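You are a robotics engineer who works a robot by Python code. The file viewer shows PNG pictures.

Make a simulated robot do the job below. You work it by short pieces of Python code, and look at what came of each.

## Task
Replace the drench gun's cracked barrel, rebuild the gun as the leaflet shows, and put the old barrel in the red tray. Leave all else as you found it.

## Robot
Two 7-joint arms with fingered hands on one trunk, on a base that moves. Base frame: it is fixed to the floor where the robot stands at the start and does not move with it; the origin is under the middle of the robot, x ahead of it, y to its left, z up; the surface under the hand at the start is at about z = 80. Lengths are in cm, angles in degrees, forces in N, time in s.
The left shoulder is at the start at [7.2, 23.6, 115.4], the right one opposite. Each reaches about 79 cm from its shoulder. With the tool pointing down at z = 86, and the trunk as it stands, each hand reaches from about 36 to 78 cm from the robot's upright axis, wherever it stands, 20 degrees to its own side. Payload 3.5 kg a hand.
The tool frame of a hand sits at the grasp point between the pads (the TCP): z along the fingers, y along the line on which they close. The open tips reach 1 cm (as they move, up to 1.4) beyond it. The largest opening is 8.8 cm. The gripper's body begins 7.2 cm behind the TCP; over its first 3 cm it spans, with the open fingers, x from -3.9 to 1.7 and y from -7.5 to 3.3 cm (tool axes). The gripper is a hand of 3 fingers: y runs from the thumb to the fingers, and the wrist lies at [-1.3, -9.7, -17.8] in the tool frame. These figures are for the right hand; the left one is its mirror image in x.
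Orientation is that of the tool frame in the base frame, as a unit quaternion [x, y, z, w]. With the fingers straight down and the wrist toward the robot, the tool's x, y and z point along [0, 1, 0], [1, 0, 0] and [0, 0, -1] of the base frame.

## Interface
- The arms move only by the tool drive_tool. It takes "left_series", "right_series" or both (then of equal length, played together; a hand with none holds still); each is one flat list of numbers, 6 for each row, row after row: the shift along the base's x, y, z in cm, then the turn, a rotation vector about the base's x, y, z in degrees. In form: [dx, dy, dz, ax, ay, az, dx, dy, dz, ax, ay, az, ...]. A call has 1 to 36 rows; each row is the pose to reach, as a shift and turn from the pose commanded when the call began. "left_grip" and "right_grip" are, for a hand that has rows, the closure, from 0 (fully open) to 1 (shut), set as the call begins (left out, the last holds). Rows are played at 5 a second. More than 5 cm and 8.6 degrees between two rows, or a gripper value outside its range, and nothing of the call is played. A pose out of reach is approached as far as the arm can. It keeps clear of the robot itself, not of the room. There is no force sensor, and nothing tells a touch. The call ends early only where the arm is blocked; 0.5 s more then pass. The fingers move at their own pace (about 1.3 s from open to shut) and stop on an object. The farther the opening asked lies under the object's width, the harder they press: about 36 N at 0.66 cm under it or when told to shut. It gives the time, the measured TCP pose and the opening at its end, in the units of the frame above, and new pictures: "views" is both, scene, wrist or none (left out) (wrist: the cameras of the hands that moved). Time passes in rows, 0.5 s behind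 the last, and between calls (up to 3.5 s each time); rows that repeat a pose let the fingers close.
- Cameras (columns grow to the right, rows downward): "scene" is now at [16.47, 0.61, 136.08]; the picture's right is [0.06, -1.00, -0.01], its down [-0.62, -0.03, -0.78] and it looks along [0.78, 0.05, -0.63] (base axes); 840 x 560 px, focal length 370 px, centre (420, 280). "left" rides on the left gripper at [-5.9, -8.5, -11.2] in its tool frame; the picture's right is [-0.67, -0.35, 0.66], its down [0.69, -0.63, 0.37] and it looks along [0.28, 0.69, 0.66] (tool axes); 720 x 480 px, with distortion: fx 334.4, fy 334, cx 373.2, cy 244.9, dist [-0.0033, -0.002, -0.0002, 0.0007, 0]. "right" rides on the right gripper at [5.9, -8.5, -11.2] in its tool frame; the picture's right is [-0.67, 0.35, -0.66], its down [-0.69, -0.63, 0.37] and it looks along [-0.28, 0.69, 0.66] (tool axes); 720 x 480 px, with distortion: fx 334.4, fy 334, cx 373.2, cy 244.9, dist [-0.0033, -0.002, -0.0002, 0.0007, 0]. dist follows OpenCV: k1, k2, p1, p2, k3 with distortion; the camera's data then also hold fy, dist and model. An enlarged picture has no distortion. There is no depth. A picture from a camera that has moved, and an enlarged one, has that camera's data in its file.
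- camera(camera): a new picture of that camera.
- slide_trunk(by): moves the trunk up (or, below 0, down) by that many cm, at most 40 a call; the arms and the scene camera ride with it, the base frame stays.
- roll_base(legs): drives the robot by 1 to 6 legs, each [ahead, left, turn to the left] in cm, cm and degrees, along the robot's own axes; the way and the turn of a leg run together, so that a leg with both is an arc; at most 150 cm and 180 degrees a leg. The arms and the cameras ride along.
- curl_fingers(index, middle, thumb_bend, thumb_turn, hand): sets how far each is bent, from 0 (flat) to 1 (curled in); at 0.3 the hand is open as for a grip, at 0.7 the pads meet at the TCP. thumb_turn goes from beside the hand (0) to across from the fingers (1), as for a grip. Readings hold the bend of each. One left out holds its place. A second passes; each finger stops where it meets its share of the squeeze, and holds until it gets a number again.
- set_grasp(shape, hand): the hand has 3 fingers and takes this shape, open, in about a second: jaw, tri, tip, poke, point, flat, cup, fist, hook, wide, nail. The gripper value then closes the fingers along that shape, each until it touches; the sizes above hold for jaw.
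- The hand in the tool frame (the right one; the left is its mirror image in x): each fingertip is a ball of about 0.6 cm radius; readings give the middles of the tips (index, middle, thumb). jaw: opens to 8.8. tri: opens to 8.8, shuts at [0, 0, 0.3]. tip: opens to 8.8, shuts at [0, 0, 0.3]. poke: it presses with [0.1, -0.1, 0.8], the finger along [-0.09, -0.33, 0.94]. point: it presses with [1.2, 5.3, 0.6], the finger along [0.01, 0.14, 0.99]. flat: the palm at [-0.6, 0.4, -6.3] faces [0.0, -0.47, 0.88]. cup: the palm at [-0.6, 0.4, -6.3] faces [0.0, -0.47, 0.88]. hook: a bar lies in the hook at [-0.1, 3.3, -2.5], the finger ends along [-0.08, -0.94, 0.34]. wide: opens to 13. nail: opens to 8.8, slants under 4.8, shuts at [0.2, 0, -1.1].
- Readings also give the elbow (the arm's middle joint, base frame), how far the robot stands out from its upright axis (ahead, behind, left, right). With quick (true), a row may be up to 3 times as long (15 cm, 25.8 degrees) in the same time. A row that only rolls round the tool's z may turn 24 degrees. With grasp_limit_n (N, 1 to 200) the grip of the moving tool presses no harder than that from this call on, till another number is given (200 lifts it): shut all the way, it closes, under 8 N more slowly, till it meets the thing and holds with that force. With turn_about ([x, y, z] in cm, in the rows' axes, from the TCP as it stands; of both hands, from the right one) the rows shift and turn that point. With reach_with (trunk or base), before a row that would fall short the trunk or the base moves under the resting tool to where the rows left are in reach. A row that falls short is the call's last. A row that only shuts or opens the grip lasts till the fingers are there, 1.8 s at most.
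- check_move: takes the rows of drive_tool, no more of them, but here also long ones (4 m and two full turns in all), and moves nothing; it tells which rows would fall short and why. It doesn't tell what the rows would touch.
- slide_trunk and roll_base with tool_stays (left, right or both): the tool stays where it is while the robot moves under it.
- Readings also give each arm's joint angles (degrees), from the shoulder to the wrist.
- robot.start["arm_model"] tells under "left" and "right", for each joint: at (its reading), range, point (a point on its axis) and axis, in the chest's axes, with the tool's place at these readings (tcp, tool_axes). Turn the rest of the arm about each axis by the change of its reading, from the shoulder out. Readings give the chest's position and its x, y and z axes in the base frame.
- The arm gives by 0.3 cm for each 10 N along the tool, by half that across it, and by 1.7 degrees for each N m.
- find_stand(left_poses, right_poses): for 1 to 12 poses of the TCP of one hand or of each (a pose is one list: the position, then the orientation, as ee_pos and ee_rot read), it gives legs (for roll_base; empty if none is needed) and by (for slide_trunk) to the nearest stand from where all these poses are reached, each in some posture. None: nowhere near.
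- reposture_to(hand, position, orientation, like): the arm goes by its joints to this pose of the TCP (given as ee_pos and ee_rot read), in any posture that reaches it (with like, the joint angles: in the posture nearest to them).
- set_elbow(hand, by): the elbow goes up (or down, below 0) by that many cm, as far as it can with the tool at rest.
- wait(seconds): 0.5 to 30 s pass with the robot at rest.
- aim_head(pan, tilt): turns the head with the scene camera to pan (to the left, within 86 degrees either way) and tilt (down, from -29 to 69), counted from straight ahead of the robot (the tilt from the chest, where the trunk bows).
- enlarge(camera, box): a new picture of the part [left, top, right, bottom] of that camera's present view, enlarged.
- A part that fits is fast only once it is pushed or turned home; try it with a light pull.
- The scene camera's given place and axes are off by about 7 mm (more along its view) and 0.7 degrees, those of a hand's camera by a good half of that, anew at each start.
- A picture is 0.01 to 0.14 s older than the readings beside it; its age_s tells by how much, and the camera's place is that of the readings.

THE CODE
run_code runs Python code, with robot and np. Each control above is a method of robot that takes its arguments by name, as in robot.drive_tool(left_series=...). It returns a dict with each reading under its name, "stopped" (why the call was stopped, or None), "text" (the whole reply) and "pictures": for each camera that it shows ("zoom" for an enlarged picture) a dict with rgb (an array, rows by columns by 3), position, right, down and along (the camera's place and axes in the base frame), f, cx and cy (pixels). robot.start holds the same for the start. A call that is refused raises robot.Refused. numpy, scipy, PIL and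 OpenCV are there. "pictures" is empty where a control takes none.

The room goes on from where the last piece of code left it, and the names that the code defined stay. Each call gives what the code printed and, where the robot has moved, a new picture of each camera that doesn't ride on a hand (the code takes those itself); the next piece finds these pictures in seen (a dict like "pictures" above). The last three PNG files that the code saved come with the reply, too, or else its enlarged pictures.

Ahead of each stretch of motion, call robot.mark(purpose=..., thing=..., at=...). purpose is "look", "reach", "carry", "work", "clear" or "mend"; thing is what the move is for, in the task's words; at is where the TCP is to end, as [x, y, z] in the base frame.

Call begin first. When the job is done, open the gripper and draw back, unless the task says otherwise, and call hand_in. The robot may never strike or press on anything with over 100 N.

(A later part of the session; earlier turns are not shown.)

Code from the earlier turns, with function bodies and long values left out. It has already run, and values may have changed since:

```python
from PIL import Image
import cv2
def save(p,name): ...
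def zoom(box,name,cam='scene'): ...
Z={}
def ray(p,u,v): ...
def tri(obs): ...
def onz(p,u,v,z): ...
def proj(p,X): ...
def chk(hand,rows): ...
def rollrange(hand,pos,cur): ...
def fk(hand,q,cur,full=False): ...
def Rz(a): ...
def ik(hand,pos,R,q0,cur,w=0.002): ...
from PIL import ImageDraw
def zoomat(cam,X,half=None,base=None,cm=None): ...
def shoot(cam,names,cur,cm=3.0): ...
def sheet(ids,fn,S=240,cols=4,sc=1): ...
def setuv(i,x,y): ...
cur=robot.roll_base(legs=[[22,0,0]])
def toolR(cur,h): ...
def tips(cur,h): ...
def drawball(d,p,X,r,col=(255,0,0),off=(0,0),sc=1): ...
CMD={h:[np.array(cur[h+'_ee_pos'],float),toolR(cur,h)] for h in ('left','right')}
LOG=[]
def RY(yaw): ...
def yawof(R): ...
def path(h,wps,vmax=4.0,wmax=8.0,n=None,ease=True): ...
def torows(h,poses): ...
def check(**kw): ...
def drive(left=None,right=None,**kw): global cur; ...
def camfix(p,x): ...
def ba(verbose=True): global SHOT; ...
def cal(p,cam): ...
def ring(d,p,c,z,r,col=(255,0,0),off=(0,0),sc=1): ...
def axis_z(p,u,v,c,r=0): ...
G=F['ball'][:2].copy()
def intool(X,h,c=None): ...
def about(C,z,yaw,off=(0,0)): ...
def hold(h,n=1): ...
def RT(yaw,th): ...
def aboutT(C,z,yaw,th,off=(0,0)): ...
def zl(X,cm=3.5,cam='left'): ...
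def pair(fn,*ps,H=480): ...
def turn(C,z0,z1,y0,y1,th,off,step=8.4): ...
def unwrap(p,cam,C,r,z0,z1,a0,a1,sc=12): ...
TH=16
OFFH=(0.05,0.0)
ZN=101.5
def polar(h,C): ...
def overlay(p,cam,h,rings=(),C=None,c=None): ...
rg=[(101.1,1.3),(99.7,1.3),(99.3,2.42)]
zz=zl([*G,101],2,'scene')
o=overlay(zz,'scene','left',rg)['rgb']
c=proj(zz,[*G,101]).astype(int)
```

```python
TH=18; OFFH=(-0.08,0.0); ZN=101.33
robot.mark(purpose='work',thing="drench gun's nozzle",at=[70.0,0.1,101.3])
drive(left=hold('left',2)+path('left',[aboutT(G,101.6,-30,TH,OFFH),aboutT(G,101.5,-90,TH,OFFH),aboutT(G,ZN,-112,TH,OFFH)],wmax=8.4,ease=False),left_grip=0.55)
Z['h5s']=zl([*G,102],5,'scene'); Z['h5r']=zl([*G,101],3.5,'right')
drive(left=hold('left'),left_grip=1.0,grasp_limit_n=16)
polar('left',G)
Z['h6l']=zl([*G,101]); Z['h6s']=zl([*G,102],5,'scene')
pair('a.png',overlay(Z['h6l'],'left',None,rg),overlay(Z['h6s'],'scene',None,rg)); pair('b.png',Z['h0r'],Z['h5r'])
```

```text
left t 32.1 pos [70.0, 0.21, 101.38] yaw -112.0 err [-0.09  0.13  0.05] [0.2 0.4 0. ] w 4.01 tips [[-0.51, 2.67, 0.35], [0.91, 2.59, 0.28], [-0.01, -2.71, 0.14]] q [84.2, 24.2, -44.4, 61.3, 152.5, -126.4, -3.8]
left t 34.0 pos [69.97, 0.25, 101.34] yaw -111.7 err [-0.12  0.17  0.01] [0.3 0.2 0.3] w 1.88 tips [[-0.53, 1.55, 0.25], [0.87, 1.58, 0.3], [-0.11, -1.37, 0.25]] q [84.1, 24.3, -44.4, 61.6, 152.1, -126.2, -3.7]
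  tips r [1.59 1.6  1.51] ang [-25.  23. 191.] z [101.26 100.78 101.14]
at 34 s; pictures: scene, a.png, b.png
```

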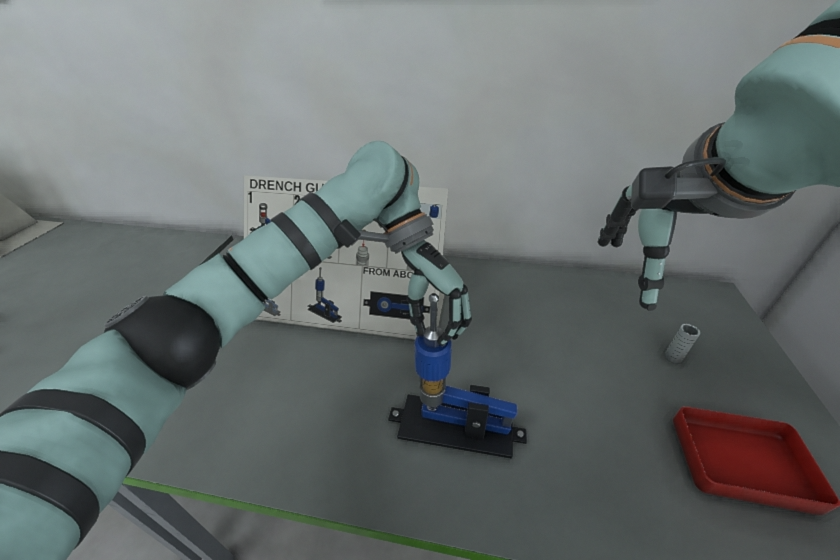

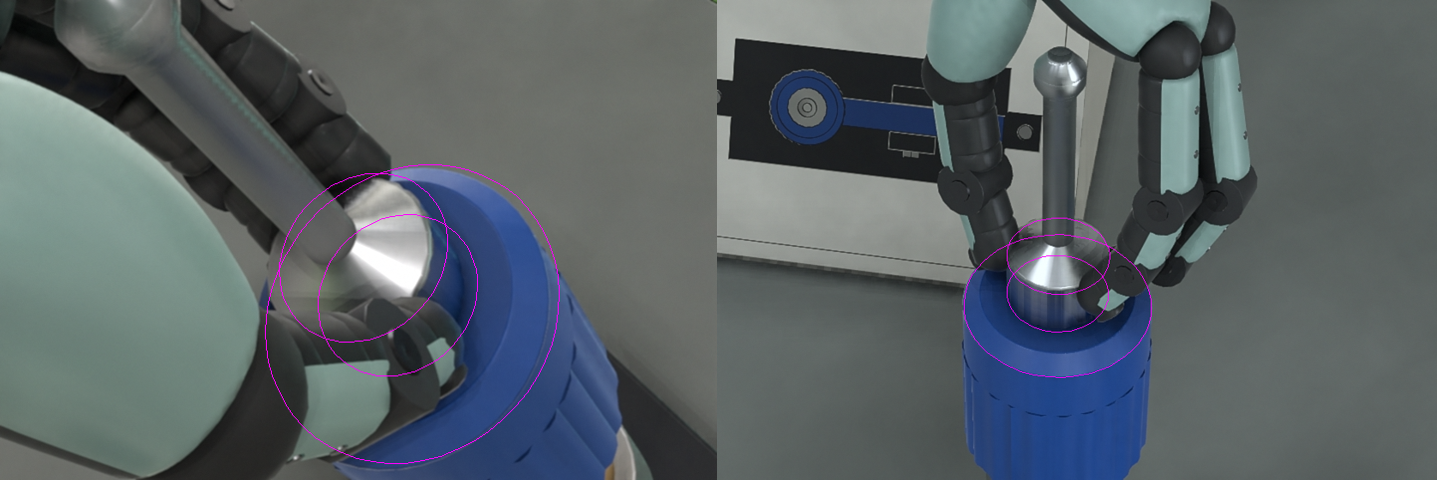

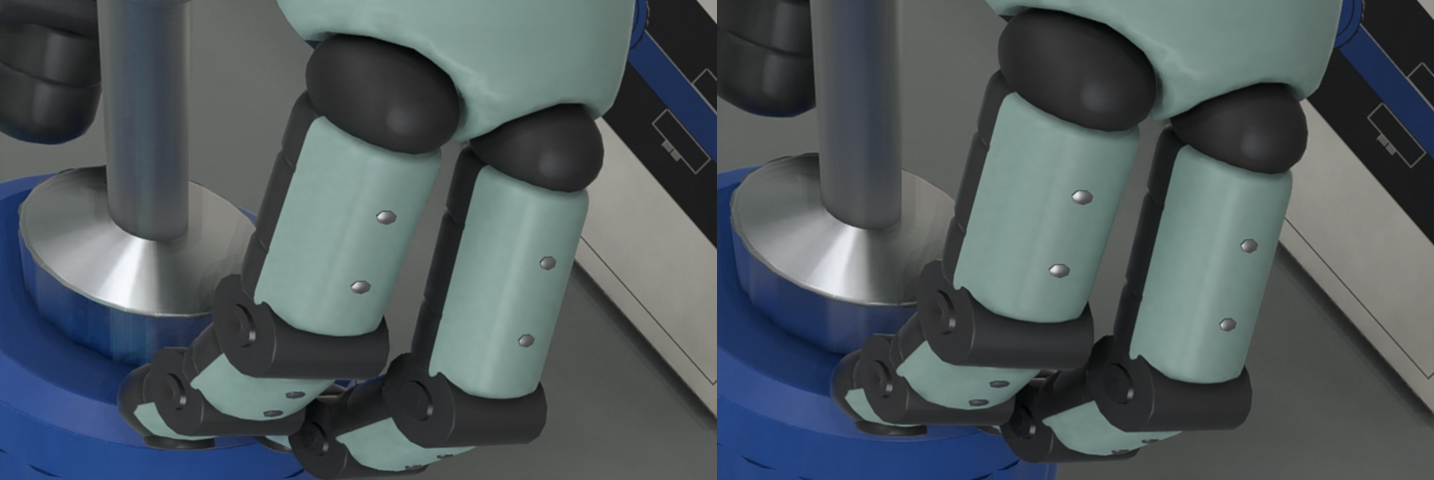

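```python
drive(left=turn(G,ZN,ZN+0.25,-112,22,TH,OFFH,step=8.5))
polar('left',G)
Z['h7l']=zl([*G,101]); Z['h7r']=zl([*G,101],3.5,'right')
pair('a.png',Z['h6l'],Z['h7l']); pair('b.png',Z['h4r'],Z['h7r'])
```

```text
left t 37.7 pos [69.96, -0.11, 101.38] yaw 22.1 err [-0.03 -0.3  -0.2 ] [-0.2  0.1  0.1] w 1.74 tips [[-0.51, 1.5, 0.23], [0.99, 1.59, 0.24], [-0.09, -1.51, 0.34]] q [88.4, 38.9, -64.3, 116.8, 91.3, -121.9, 160.4]
  tips r [1.55 1.6  1.69] ang [-29.  25. 193.] z [101.32 100.84 101.09]
at 38 s; pictures: scene, a.png, b.png
```

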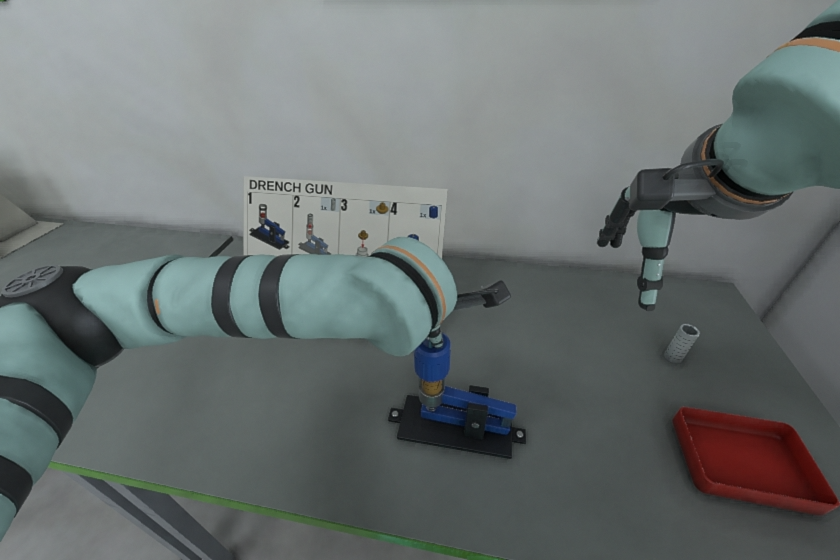

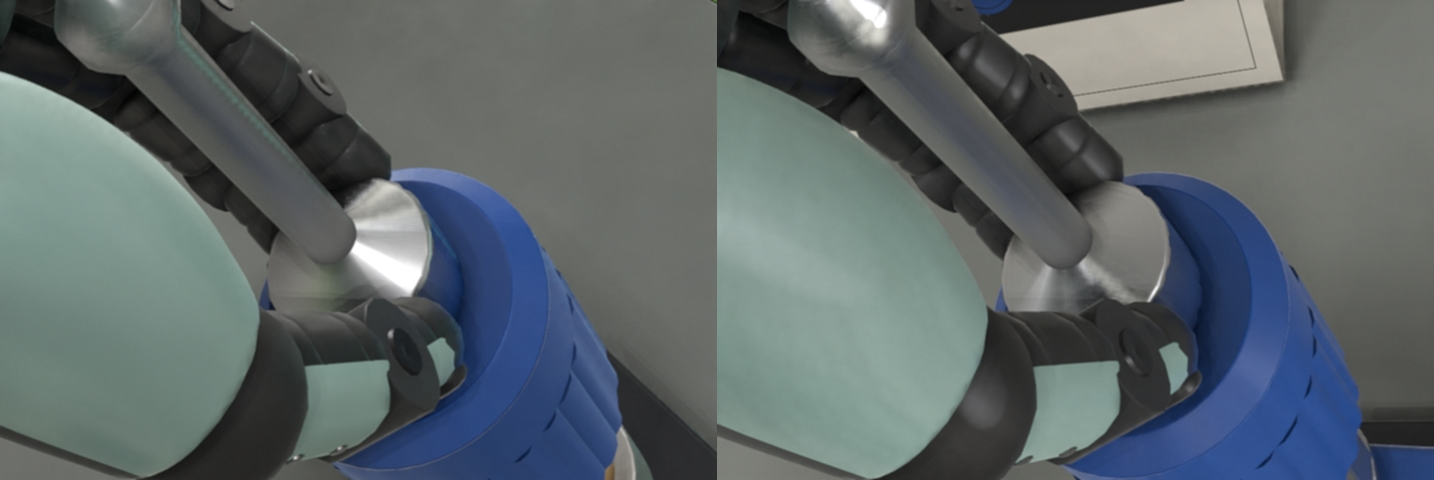

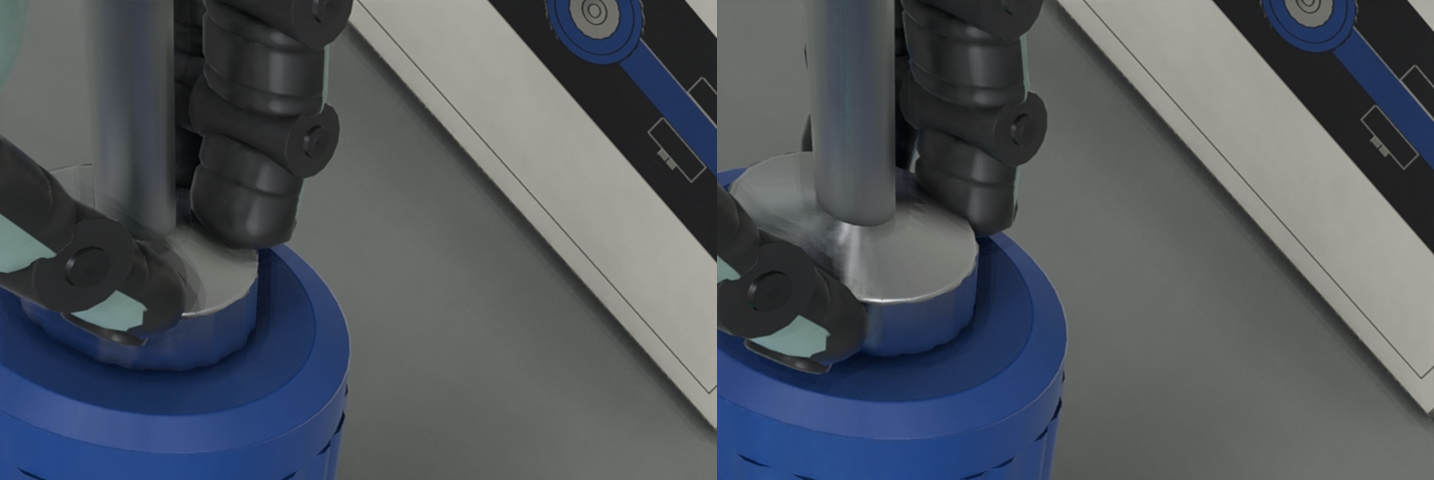

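```python
def stroke_back(zhi,z,y0,grip=0.55):
    ya=yawof(CMD['left'][1])
    drive(left=hold('left',2)+path('left',[aboutT(G,zhi,ya+(y0-ya)*0.4,TH,OFFH),aboutT(G,z,y0,TH,OFFH)],wmax=8.4,ease=False),left_grip=grip)
ZN=101.38
stroke_back(101.55,ZN,-112)
Z['h8r']=zl([*G,101],3.5,'right')
drive(left=hold('left'),left_grip=1.0,grasp_limit_n=16); polar('left',G)
drive(left=turn(G,ZN,ZN+0.35,-112,22,TH,OFFH,step=8.5)); polar('left',G)
Z['h9l']=zl([*G,101]); Z['h9r']=zl([*G,101],3.5,'right')
pair('a.png',Z['h7l'],Z['h9l']); pair('b.png',Z['h7r'],Z['h9r']); pair('c.png',Z['h5r'],Z['h8r'])
```

```text
left t 42.9 pos [69.88, 0.08, 101.58] yaw -112.1 err [-0.21 -0.    0.2 ] [ 0.3  0.1 -0.1] w 3.91 tips [[-0.58, 2.55, 0.39], [0.95, 2.56, 0.3], [-0.03, -2.55, 0.39]] q [84.3, 24.1, -44.8, 61.3, 152.4, -125.9, -4.3]
left t 44.2 pos [69.95, 0.05, 101.36] yaw -112.1 err [-0.14 -0.03 -0.02] [ 0.2  0.3 -0.1] w 1.87 tips [[-0.5, 1.42, 0.37], [0.91, 1.54, 0.27], [-0.03, -1.56, 0.28]] q [84.2, 24.1, -44.8, 61.2, 152.2, -125.8, -4.3]
  tips r [1.63 1.78 1.49] ang [-23.  24. 186.] z [101.16 100.82 101.11]
left t 47.9 pos [70.09, -0.03, 101.35] yaw 22.1 err [ 0.1  -0.22 -0.38] [-0.3  0.1  0.1] w 1.7 tips [[-0.63, 1.44, 0.28], [0.91, 1.54, 0.27], [-0.23, -1.58, 0.2]] q [89.5, 39.5, -65.4, 116.9, 91.5, -120.7, 160.5]
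  tips r [1.68 1.67 1.63] ang [-30.  22. 196.] z [101.27 100.8  101.24]
at 48 s; pictures: scene, a.png, b.png, c.png
```

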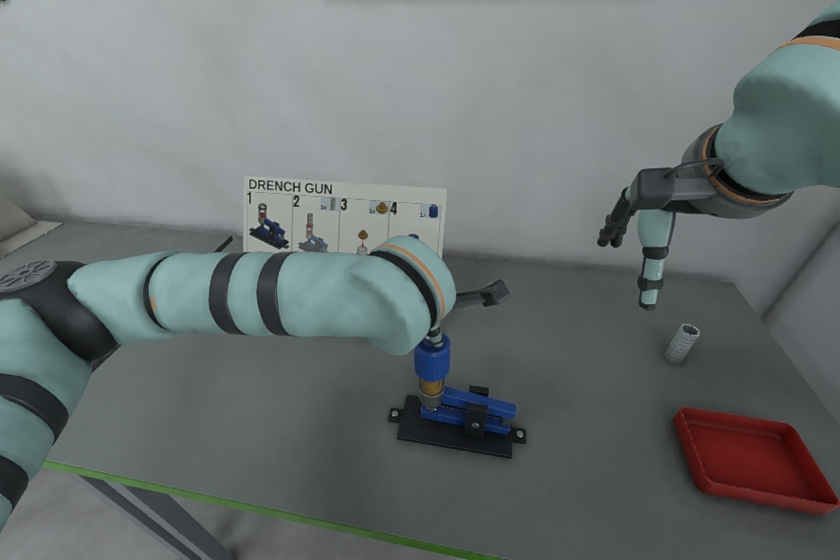

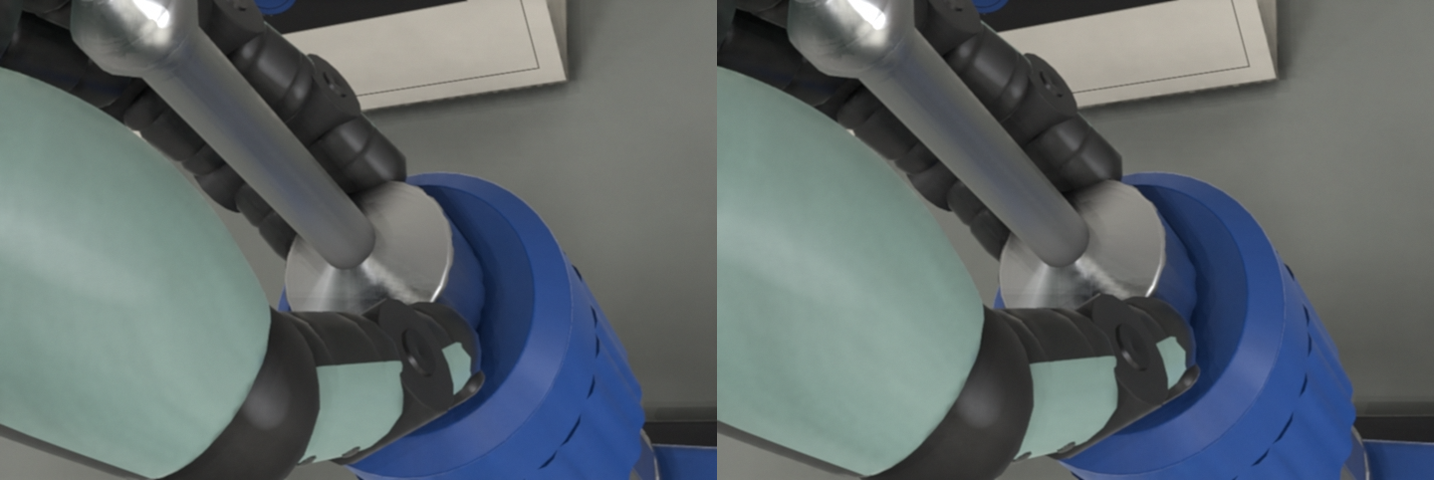

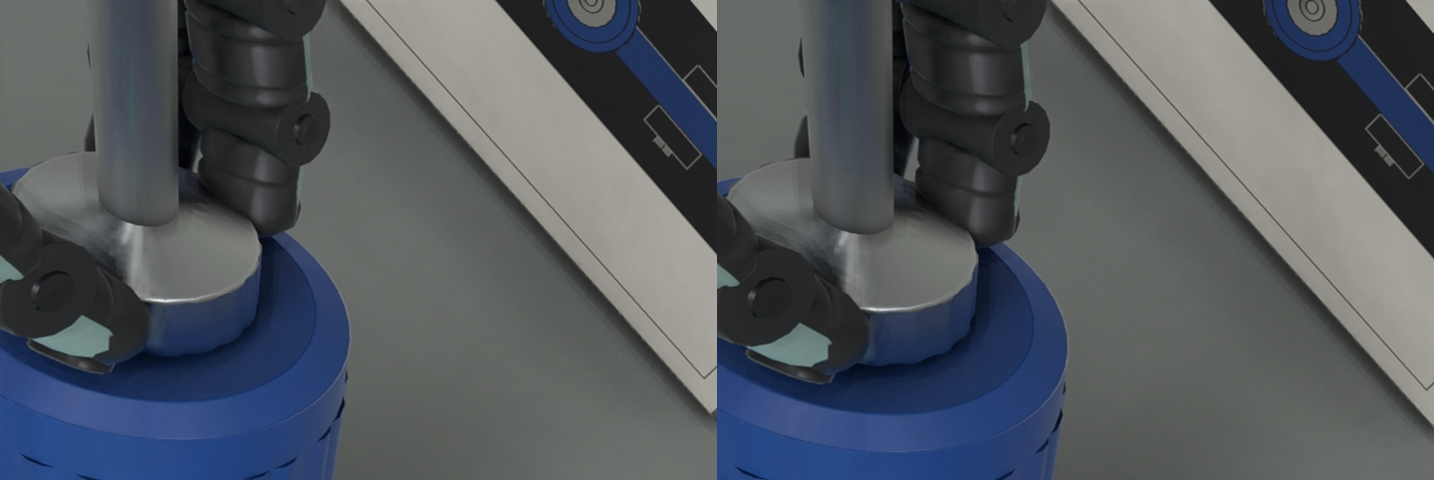

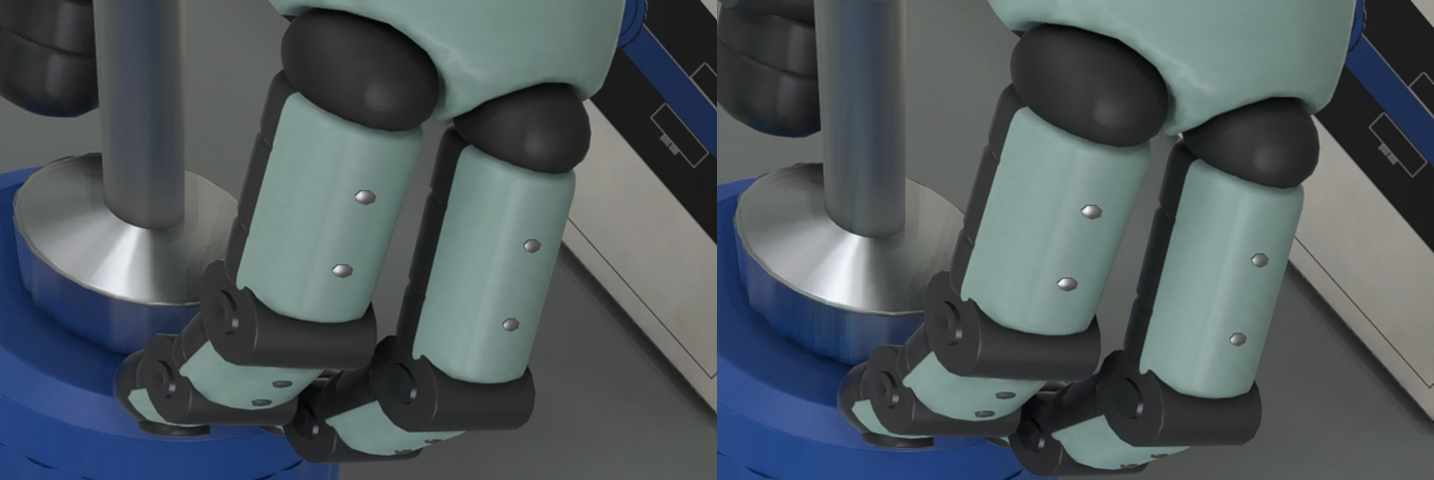

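```python
def edges(p,cam,C,r,zr,angs):
    u=unwrap(p,cam,C,r,zr[0],zr[1],angs[0],angs[1],sc=4)
    return u
rows=[]
for k in ('h0r','h2r','h4r','h5r','h7r','h8r','h9r'):
    u=unwrap(Z[k],'right',G,1.3,97.6,101.6,200,240,sc=4)
    u=cv2.resize(u,None,fx=2,fy=2); cv2.putText(u,k,(5,20),0,0.7,(255,255,0),2); rows.append(u)
im=np.hstack(rows); im=np.clip((im/255.)**0.6*255,0,255).astype('u1'); Image.fromarray(im).save('a.png'); print(im.shape)
rows=[]
for k in ('n0s','h0s','h1s','h2s','h3s','h4s','h5s','h6s'):
    u=unwrap(Z[k],'scene',G,1.3,97.6,101.6,160,200,sc=4)
    u=cv2.resize(u,None,fx=2,fy=2); cv2.putText(u,k,(5,20),0,0.7,(255,255,0),2); rows.append(u)
im=np.hstack(rows); im=np.clip((im/255.)**0.6*255,0,255).astype('u1'); Image.fromarray(im).save('b.png')
```

```text
(706, 1120, 3)
at 48 s; pictures: a.png, b.png
```

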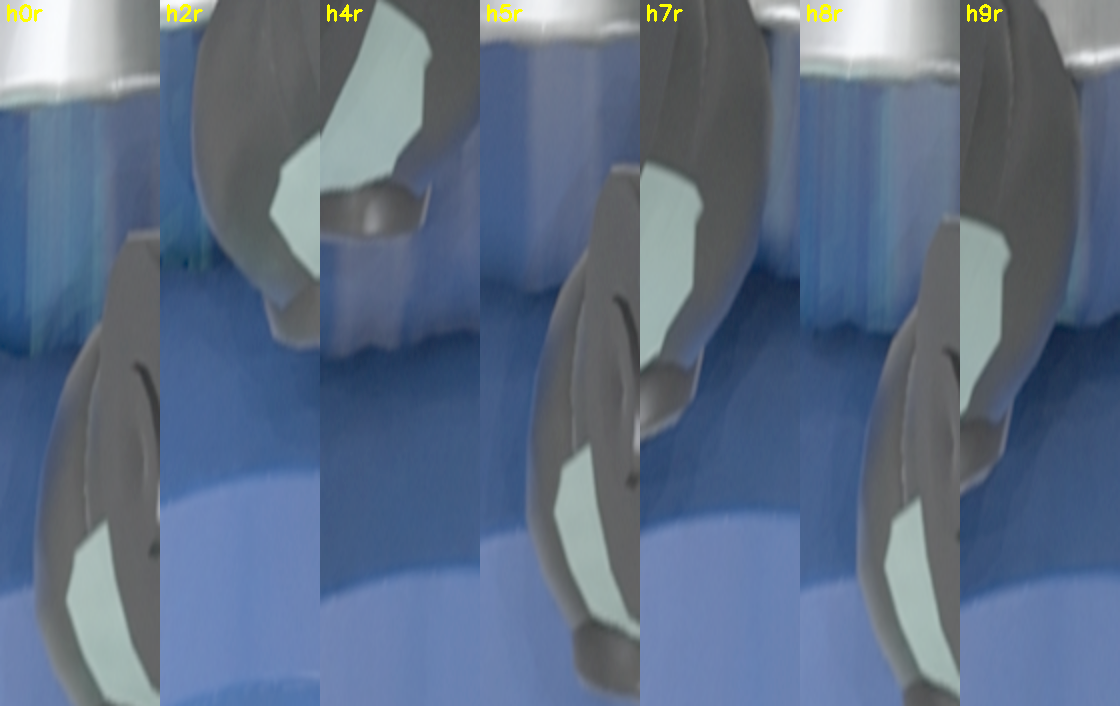

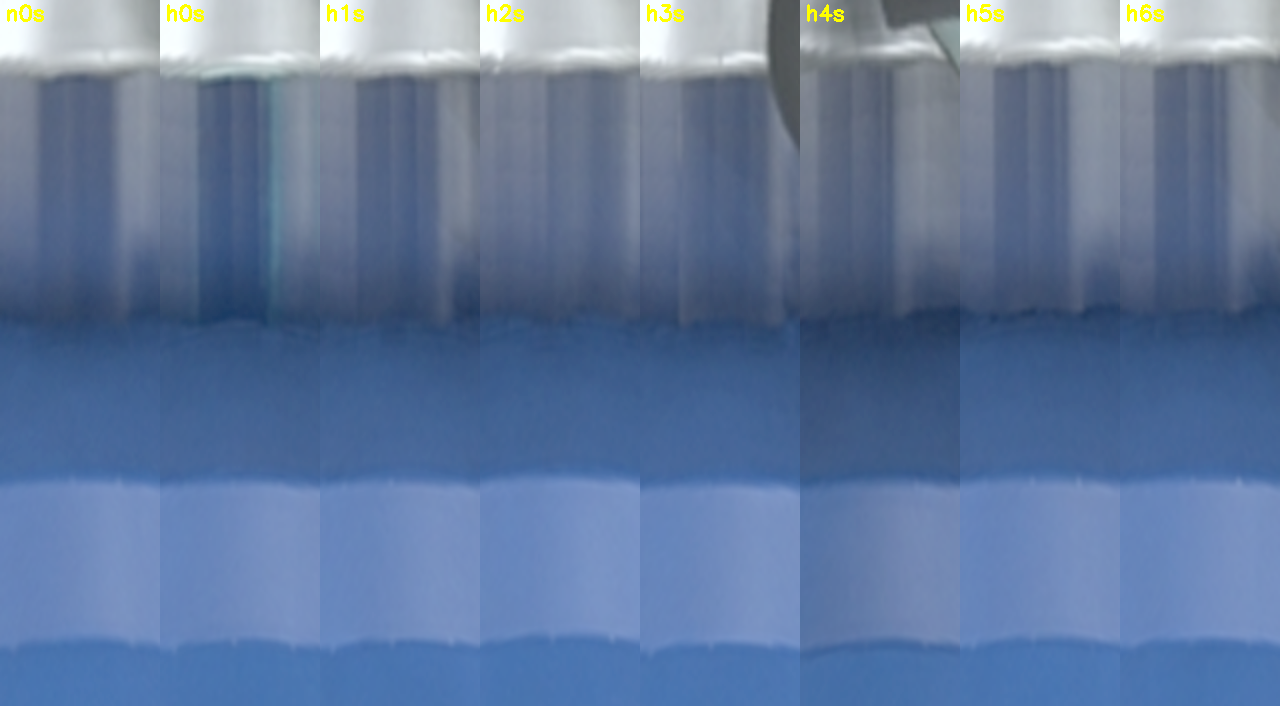

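```python
ZN=101.42
stroke_back(101.55,ZN,-112)
Z['h10s']=zl([*G,102],5,'scene')
drive(left=hold('left'),left_grip=1.0,grasp_limit_n=16); polar('left',G)
drive(left=turn(G,ZN,ZN+0.35,-112,24,TH,OFFH,step=8.5)); polar('left',G)
Z['h11l']=zl([*G,101]); Z['h11r']=zl([*G,101],3.5,'right')
pair('a.png',Z['h9l'],Z['h11l']); pair('b.png',Z['h9r'],Z['h11r'])
def gapsheet(keys,fn):
    rows=[]
    for k in keys:
        u=unwrap(Z[k],'scene',G,1.3,98.2,102.0,160,200,sc=4)
        u=cv2.resize(u,None,fx=2,fy=2); cv2.putText(u,k,(5,20),0,0.7,(255,0,0),2); rows.append(u)
    im=np.hstack(rows); Image.fromarray(np.clip((im/255.)**0.6*255,0,255).astype('u1')).save(fn)
gapsheet(('h0s','h5s','h10s'),'c.png')
```

```text
left t 52.7 pos [70.12, -0.03, 101.39] yaw -112.3 err [ 0.03 -0.11 -0.03] [ 0.1  0.  -0.3] w 3.98 tips [[-0.54, 2.65, 0.38], [0.9, 2.61, 0.28], [0.02, -2.64, 0.12]] q [84.5, 24.5, -45.3, 61.5, 152.6, -125.3, -4.9]
left t 54.3 pos [69.98, 0.15, 101.43] yaw -112.2 err [-0.11  0.07  0.01] [ 0.1  0.  -0.2] w 1.89 tips [[-0.46, 1.5, 0.32], [1.0, 1.44, 0.3], [0.01, -1.47, 0.29]] q [84.3, 24.6, -45.3, 61.7, 152.3, -125.1, -4.8]
  tips r [1.59 1.63 1.5 ] ang [-22.  30. 185.] z [101.27 100.83 101.15]
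left t 57.9 pos [69.98, -0.05, 101.51] yaw 23.7 err [-0.01 -0.24 -0.26] [-0.   0.3 -0.3] w 1.79 tips [[-0.58, 1.44, 0.49], [0.89, 1.47, 0.28], [0.04, -1.6, 0.25]] q [91.1, 39.3, -66.7, 116.6, 93.1, -121.6, 163.2]
  tips r [1.58 1.5  1.71] ang [-32.  25. 186.] z [101.22 100.96 101.27]
at 58 s; pictures: scene, a.png, b.png, c.png
```

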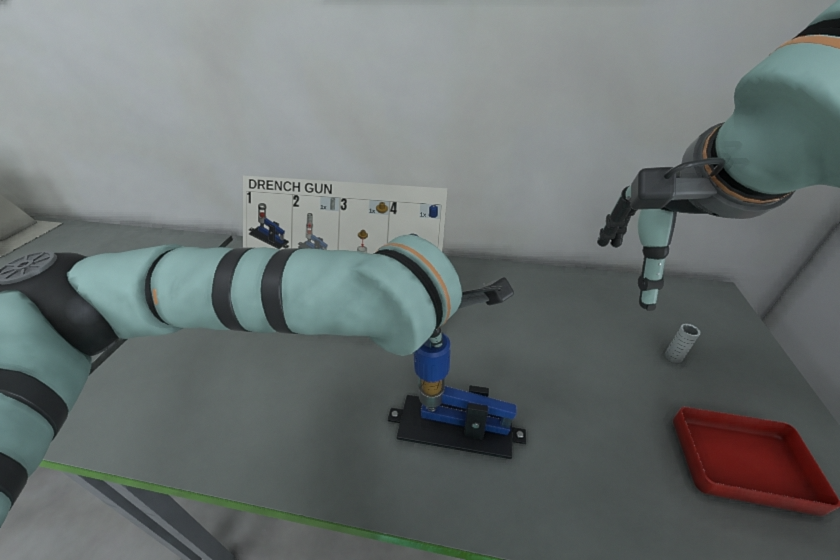

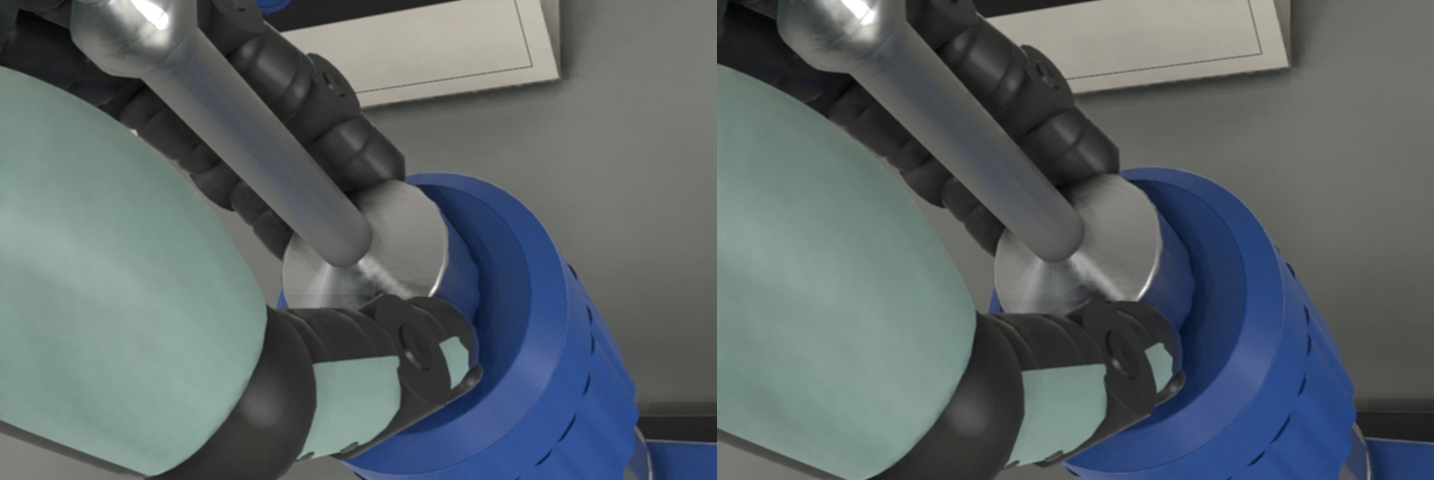

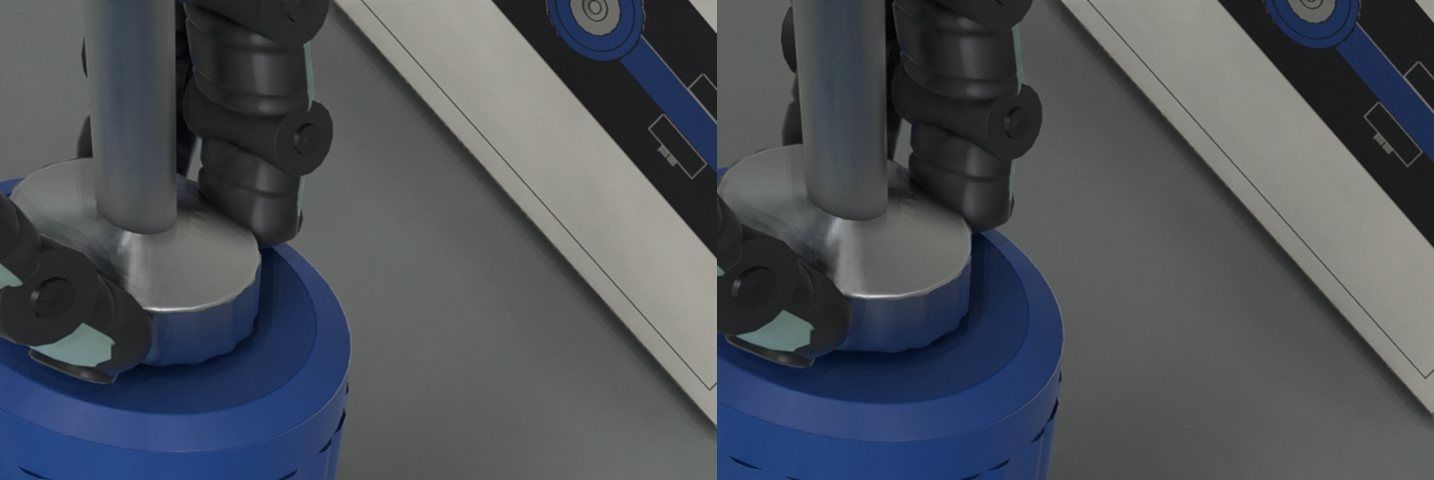

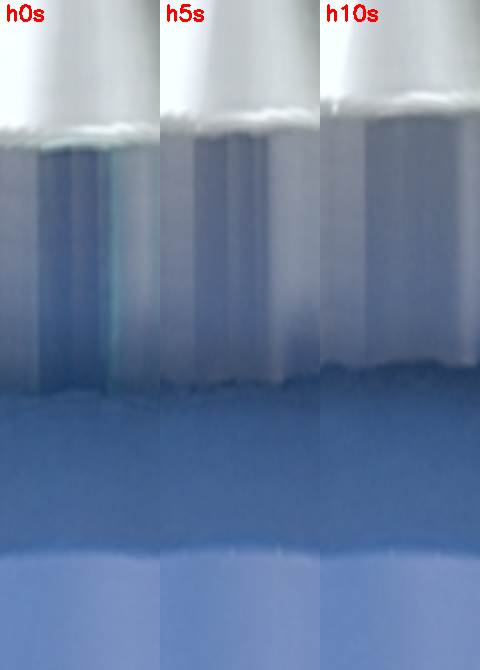

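```python
tot=556
for k in range(2):
    ZN+=0.05
    stroke_back(ZN+0.1,ZN,-117)
    Z['hs%d'%k]=zl([*G,102],5,'scene')
    drive(left=hold('left'),left_grip=1.0,grasp_limit_n=16); polar('left',G)
    drive(left=turn(G,ZN,ZN+0.4,-117,25,TH,OFFH,step=8.5)); polar('left',G); tot+=142
    prev=Z['h11r']; Z['h11r']=zl([*G,101],3.5,'right')
    if LOG[-1][4][2]>-0.17: break
print(tot)
pair('b.png',prev,Z['h11r']); save(zl([*G,101]),'a.png')
gapsheet(['h0s','h10s']+['hs%d'%i for i in range(k+1)],'c.png')
```

```text
left t 63.2 pos [70.0, 0.12, 101.49] yaw -117.0 err [-0.09  0.04  0.02] [0.3 0.1 0. ] w 3.94 tips [[-0.5, 2.57, 0.37], [1.03, 2.55, 0.31], [0.01, -2.56, 0.18]] q [86.8, 23.6, -47.9, 58.2, 157.0, -128.9, -7.5]
left t 64.6 pos [69.9, 0.2, 101.56] yaw -117.0 err [-0.19  0.12  0.09] [0.3 0.1 0. ] w 2.14 tips [[-0.48, 1.49, 0.33], [0.96, 1.44, 0.35], [-0.04, -1.48, 0.18]] q [86.7, 23.6, -47.9, 58.2, 156.9, -128.8, -7.5]
  tips r [1.63 1.56 1.52] ang [-26.  25. 189.] z [101.39 100.92 101.41]
left t 68.5 pos [69.96, -0.06, 101.65] yaw 24.6 err [-0.02 -0.24 -0.22] [-0.3  0.  -0.4] w 1.84 tips [[-0.48, 1.49, 0.33], [0.92, 1.46, 0.38], [-0.04, -1.48, 0.18]] q [92.7, 39.8, -68.8, 116.5, 92.9, -119.6, 164.3]
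  tips r [1.53 1.47 1.62] ang [-27.  25. 188.] z [101.48 101.   101.5 ]
left t 74.0 pos [70.08, 0.13, 101.55] yaw -117.1 err [-0.01  0.05  0.03] [ 0.2 -0.  -0.1] w 3.95 tips [[-0.49, 2.63, 0.34], [0.94, 2.64, 0.32], [-0.08, -2.7, 0.17]] q [87.0, 23.7, -48.6, 57.9, 157.0, -128.2, -8.5]
left t 75.7 pos [69.99, 0.07, 101.48] yaw -117.1 err [-0.1  -0.01 -0.04] [ 0.  -0.  -0.1] w 1.85 tips [[-0.53, 1.56, 0.33], [1.04, 1.49, 0.36], [-0.12, -1.51, 0.23]] q [86.9, 23.7, -48.6, 58.0, 156.9, -128.1, -8.6]
  tips r [1.72 1.77 1.47] ang [-21.  30. 187.] z [101.33 100.81 101.3 ]
left t 79.5 pos [70.06, -0.12, 101.57] yaw 25.0 err [ 0.08 -0.3  -0.35] [-0.1  0.2  0. ] w 1.75 tips [[-0.57, 1.36, 0.24], [1.04, 1.49, 0.36], [-0.12, -1.51, 0.23]] q [94.3, 40.0, -70.4, 116.2, 93.4, -118.5, 164.8]
  tips r [1.55 1.57 1.62] ang [-33.  24. 195.] z [101.51 100.9  101.4 ]
840
at 80 s; pictures: scene, b.png, a.png, c.png
```

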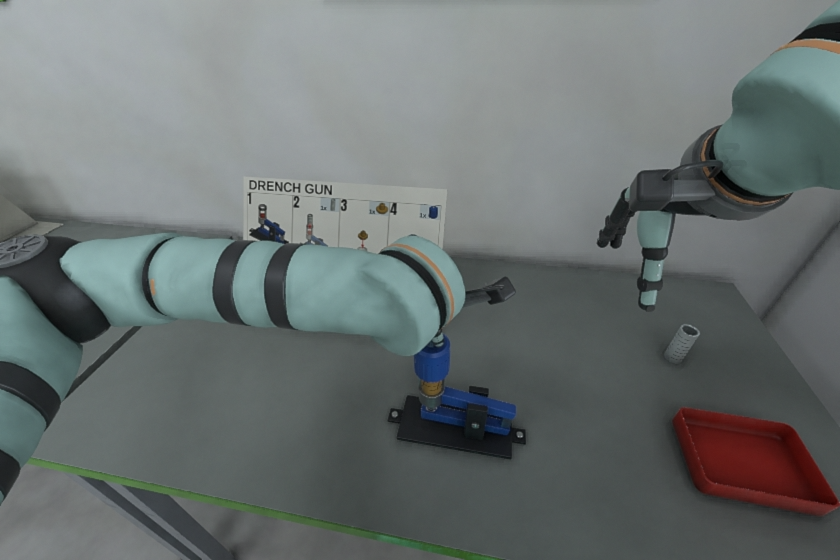

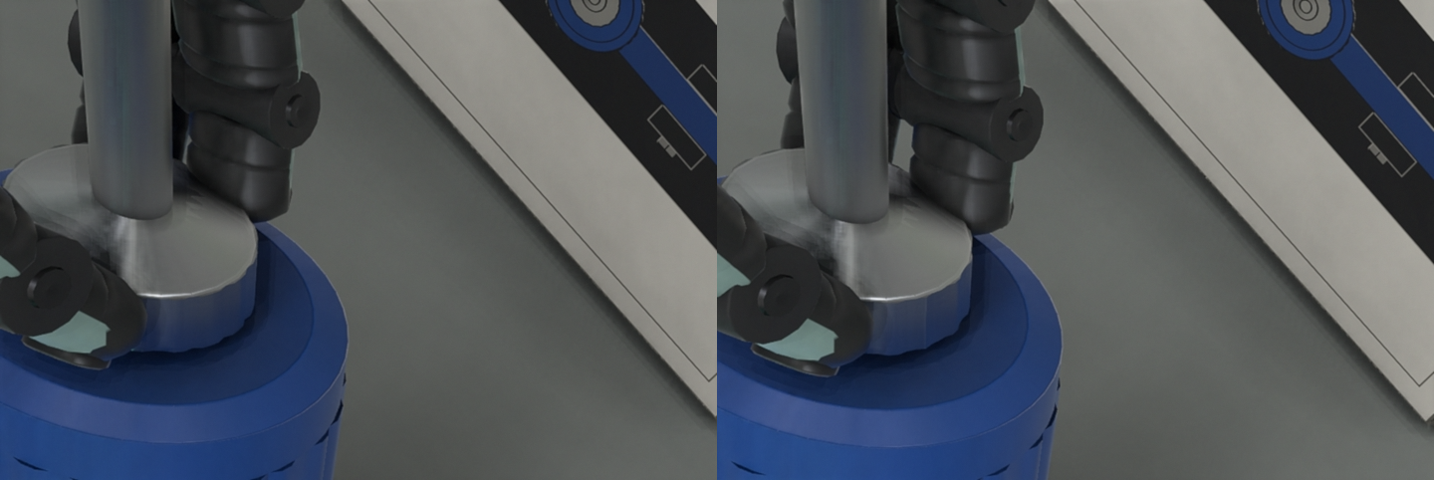

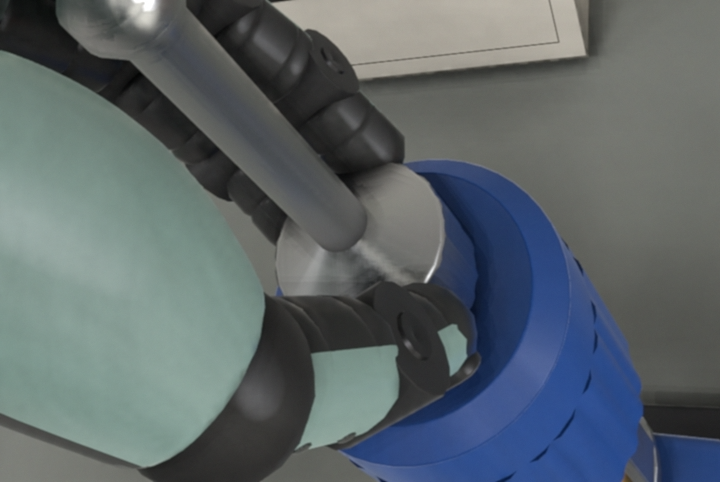

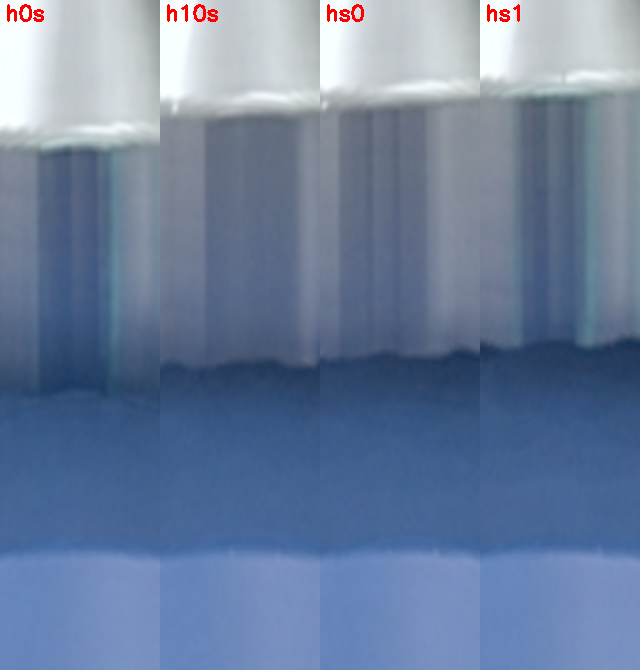

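```python
G=np.array([70.04,0.07]); OFFH=(-0.02,0.02)
for k in range(2,4):
    ZN+=0.05
    stroke_back(ZN+0.1,ZN,-117)
    Z['hs%d'%k]=zl([*G,102],5,'scene')
    drive(left=hold('left'),left_grip=1.0,grasp_limit_n=16); polar('left',G)
    drive(left=turn(G,ZN,ZN+0.4,-117,25,TH,OFFH,step=8.5)); polar('left',G); tot+=142
    prev=Z['h11r']; Z['h11r']=zl([*G,101],3.5,'right')
    if LOG[-1][4][2]>-0.17: break
print(tot)
pair('b.png',prev,Z['h11r']); save(zl([*G,101]),'a.png')
gapsheet(['h0s','h10s']+['hs%d'%i for i in range(k+1)],'c.png')
```

```text
left t 84.9 pos [70.08, 0.15, 101.6] yaw -117.0 err [0.01 0.07 0.03] [-0.   0.2 -0. ] w 3.94 tips [[-0.51, 2.49, 0.26], [0.9, 2.57, 0.24], [-0.04, -2.69, 0.16]] q [87.5, 24.1, -49.4, 58.2, 157.8, -127.6, -8.7]
left t 86.6 pos [69.94, 0.08, 101.54] yaw -116.9 err [-0.13  0.   -0.03] [0.  0.2 0.1] w 1.8 tips [[-0.61, 1.39, 0.32], [0.85, 1.39, 0.32], [-0.05, -1.61, 0.25]] q [87.4, 24.1, -49.4, 58.3, 157.6, -127.4, -8.7]
  tips r [1.62 1.55 1.59] ang [-28.  23. 188.] z [101.43 100.97 101.32]
left t 90.5 pos [69.99, -0.04, 101.65] yaw 24.8 err [-0.02 -0.12 -0.32] [-0.   0.1 -0.2] w 1.71 tips [[-0.56, 1.31, 0.39], [0.87, 1.34, 0.33], [-0.16, -1.58, 0.18]] q [95.4, 40.4, -71.3, 116.2, 93.4, -117.4, 164.6]
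  tips r [1.42 1.41 1.7 ] ang [-31.  27. 190.] z [101.45 101.06 101.53]
left t 95.8 pos [70.17, 0.21, 101.57] yaw -117.1 err [ 0.1   0.13 -0.05] [ 0.4  0.5 -0.1] w 3.95 tips [[-0.45, 2.6, 0.32], [0.89, 2.6, 0.3], [0.03, -2.72, 0.3]] q [87.8, 24.1, -50.4, 57.4, 158.4, -127.5, -9.3]
left t 97.5 pos [70.14, 0.21, 101.55] yaw -116.9 err [ 0.07  0.13 -0.07] [0.5 0.3 0.1] w 1.77 tips [[-0.62, 1.48, 0.31], [0.86, 1.61, 0.39], [-0.15, -1.49, 0.26]] q [87.8, 24.2, -50.3, 57.6, 158.2, -127.3, -9.2]
  tips r [1.47 1.61 1.67] ang [-27.  27. 187.] z [101.45 100.9  101.36]
left t 101.4 pos [70.08, 0.01, 102.12] yaw 25.0 err [ 0.07 -0.07  0.1 ] [-0.5  0.1  0. ] w 1.61 tips [[-0.44, 1.37, 0.28], [0.88, 1.53, 0.41], [-0.06, -1.54, 0.13]] q [96.3, 40.8, -71.8, 115.9, 93.5, -116.0, 164.0]
  tips r [1.5  1.66 1.54] ang [-23.  22. 186.] z [101.99 101.45 102.02]
1124
at 101 s; pictures: scene, b.png, a.png, c.png
```

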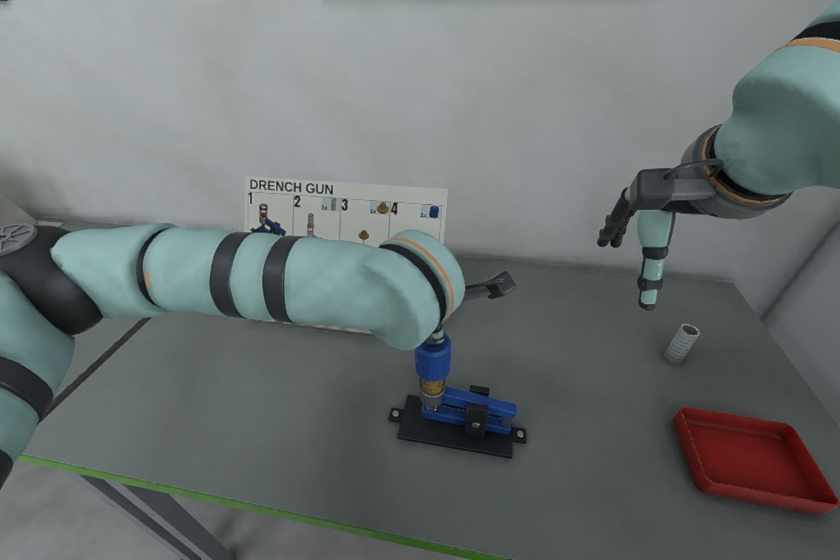

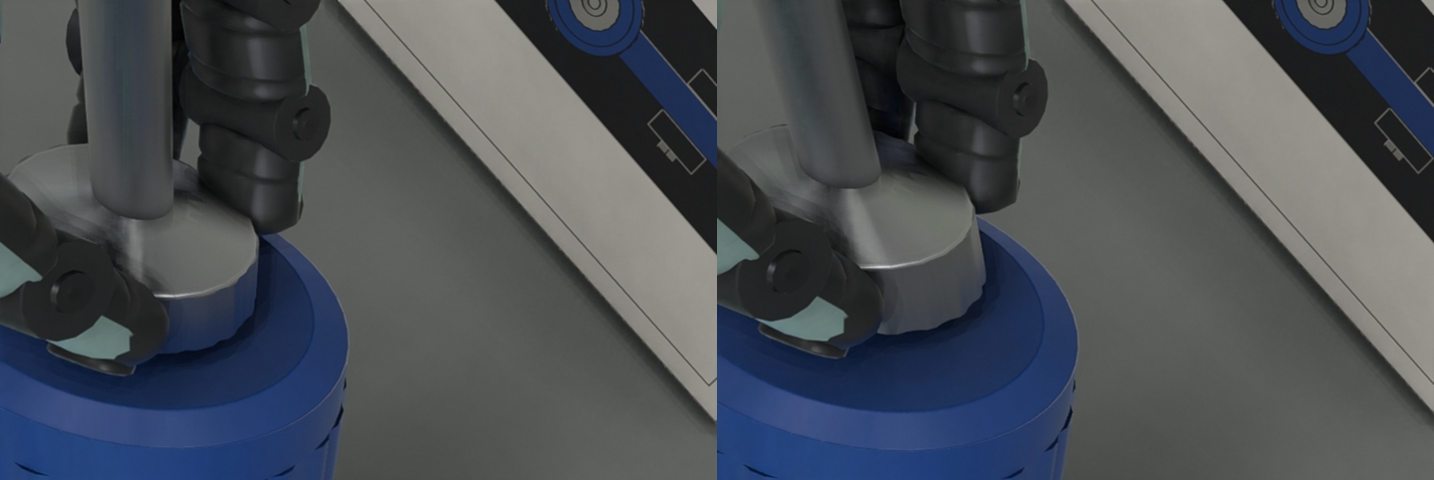

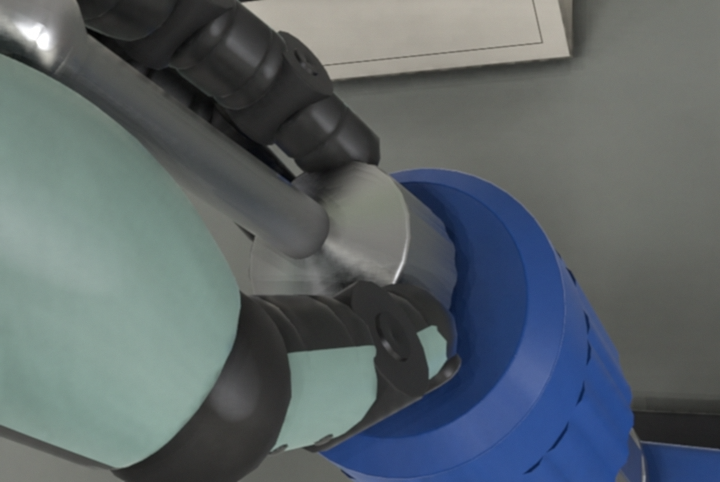

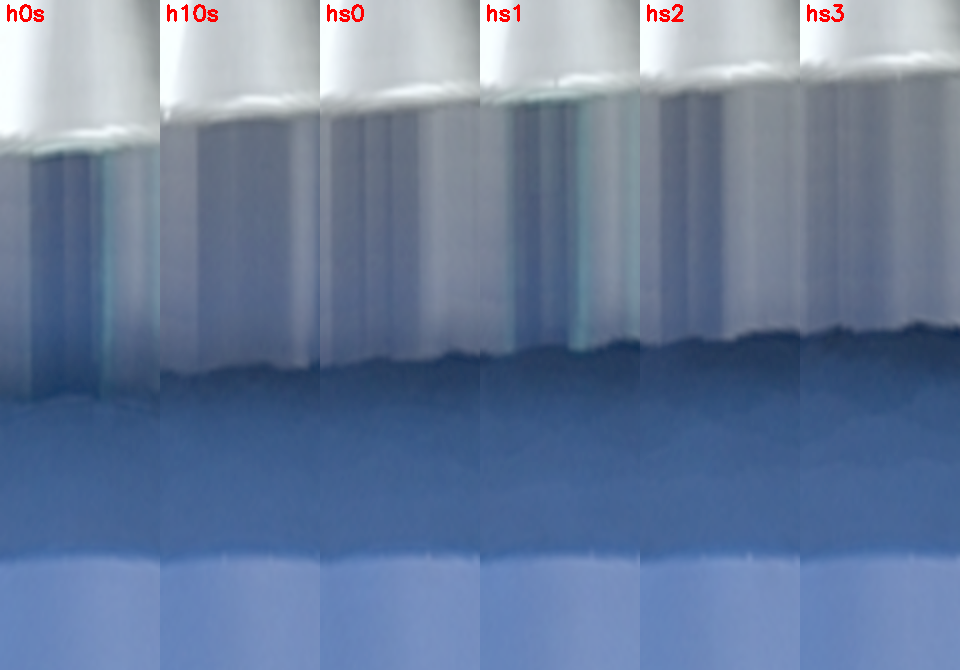

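```python
Z['t1l']=zl([*G,104.5],4.5); Z['t1r']=zl([*G,105.5],5.5,'right')
pair('a.png',Z['t1l'],Z['t1r']); print(Z['t1l']['rgb'].shape,Z['t1r']['rgb'].shape)
pair('b.png',robot.camera(camera='left')['pictures']['left'],robot.camera(camera='right')['pictures']['right'])
```

```text
(482, 720, 3) (482, 720, 3)
at 101 s; pictures: a.png, b.png
```

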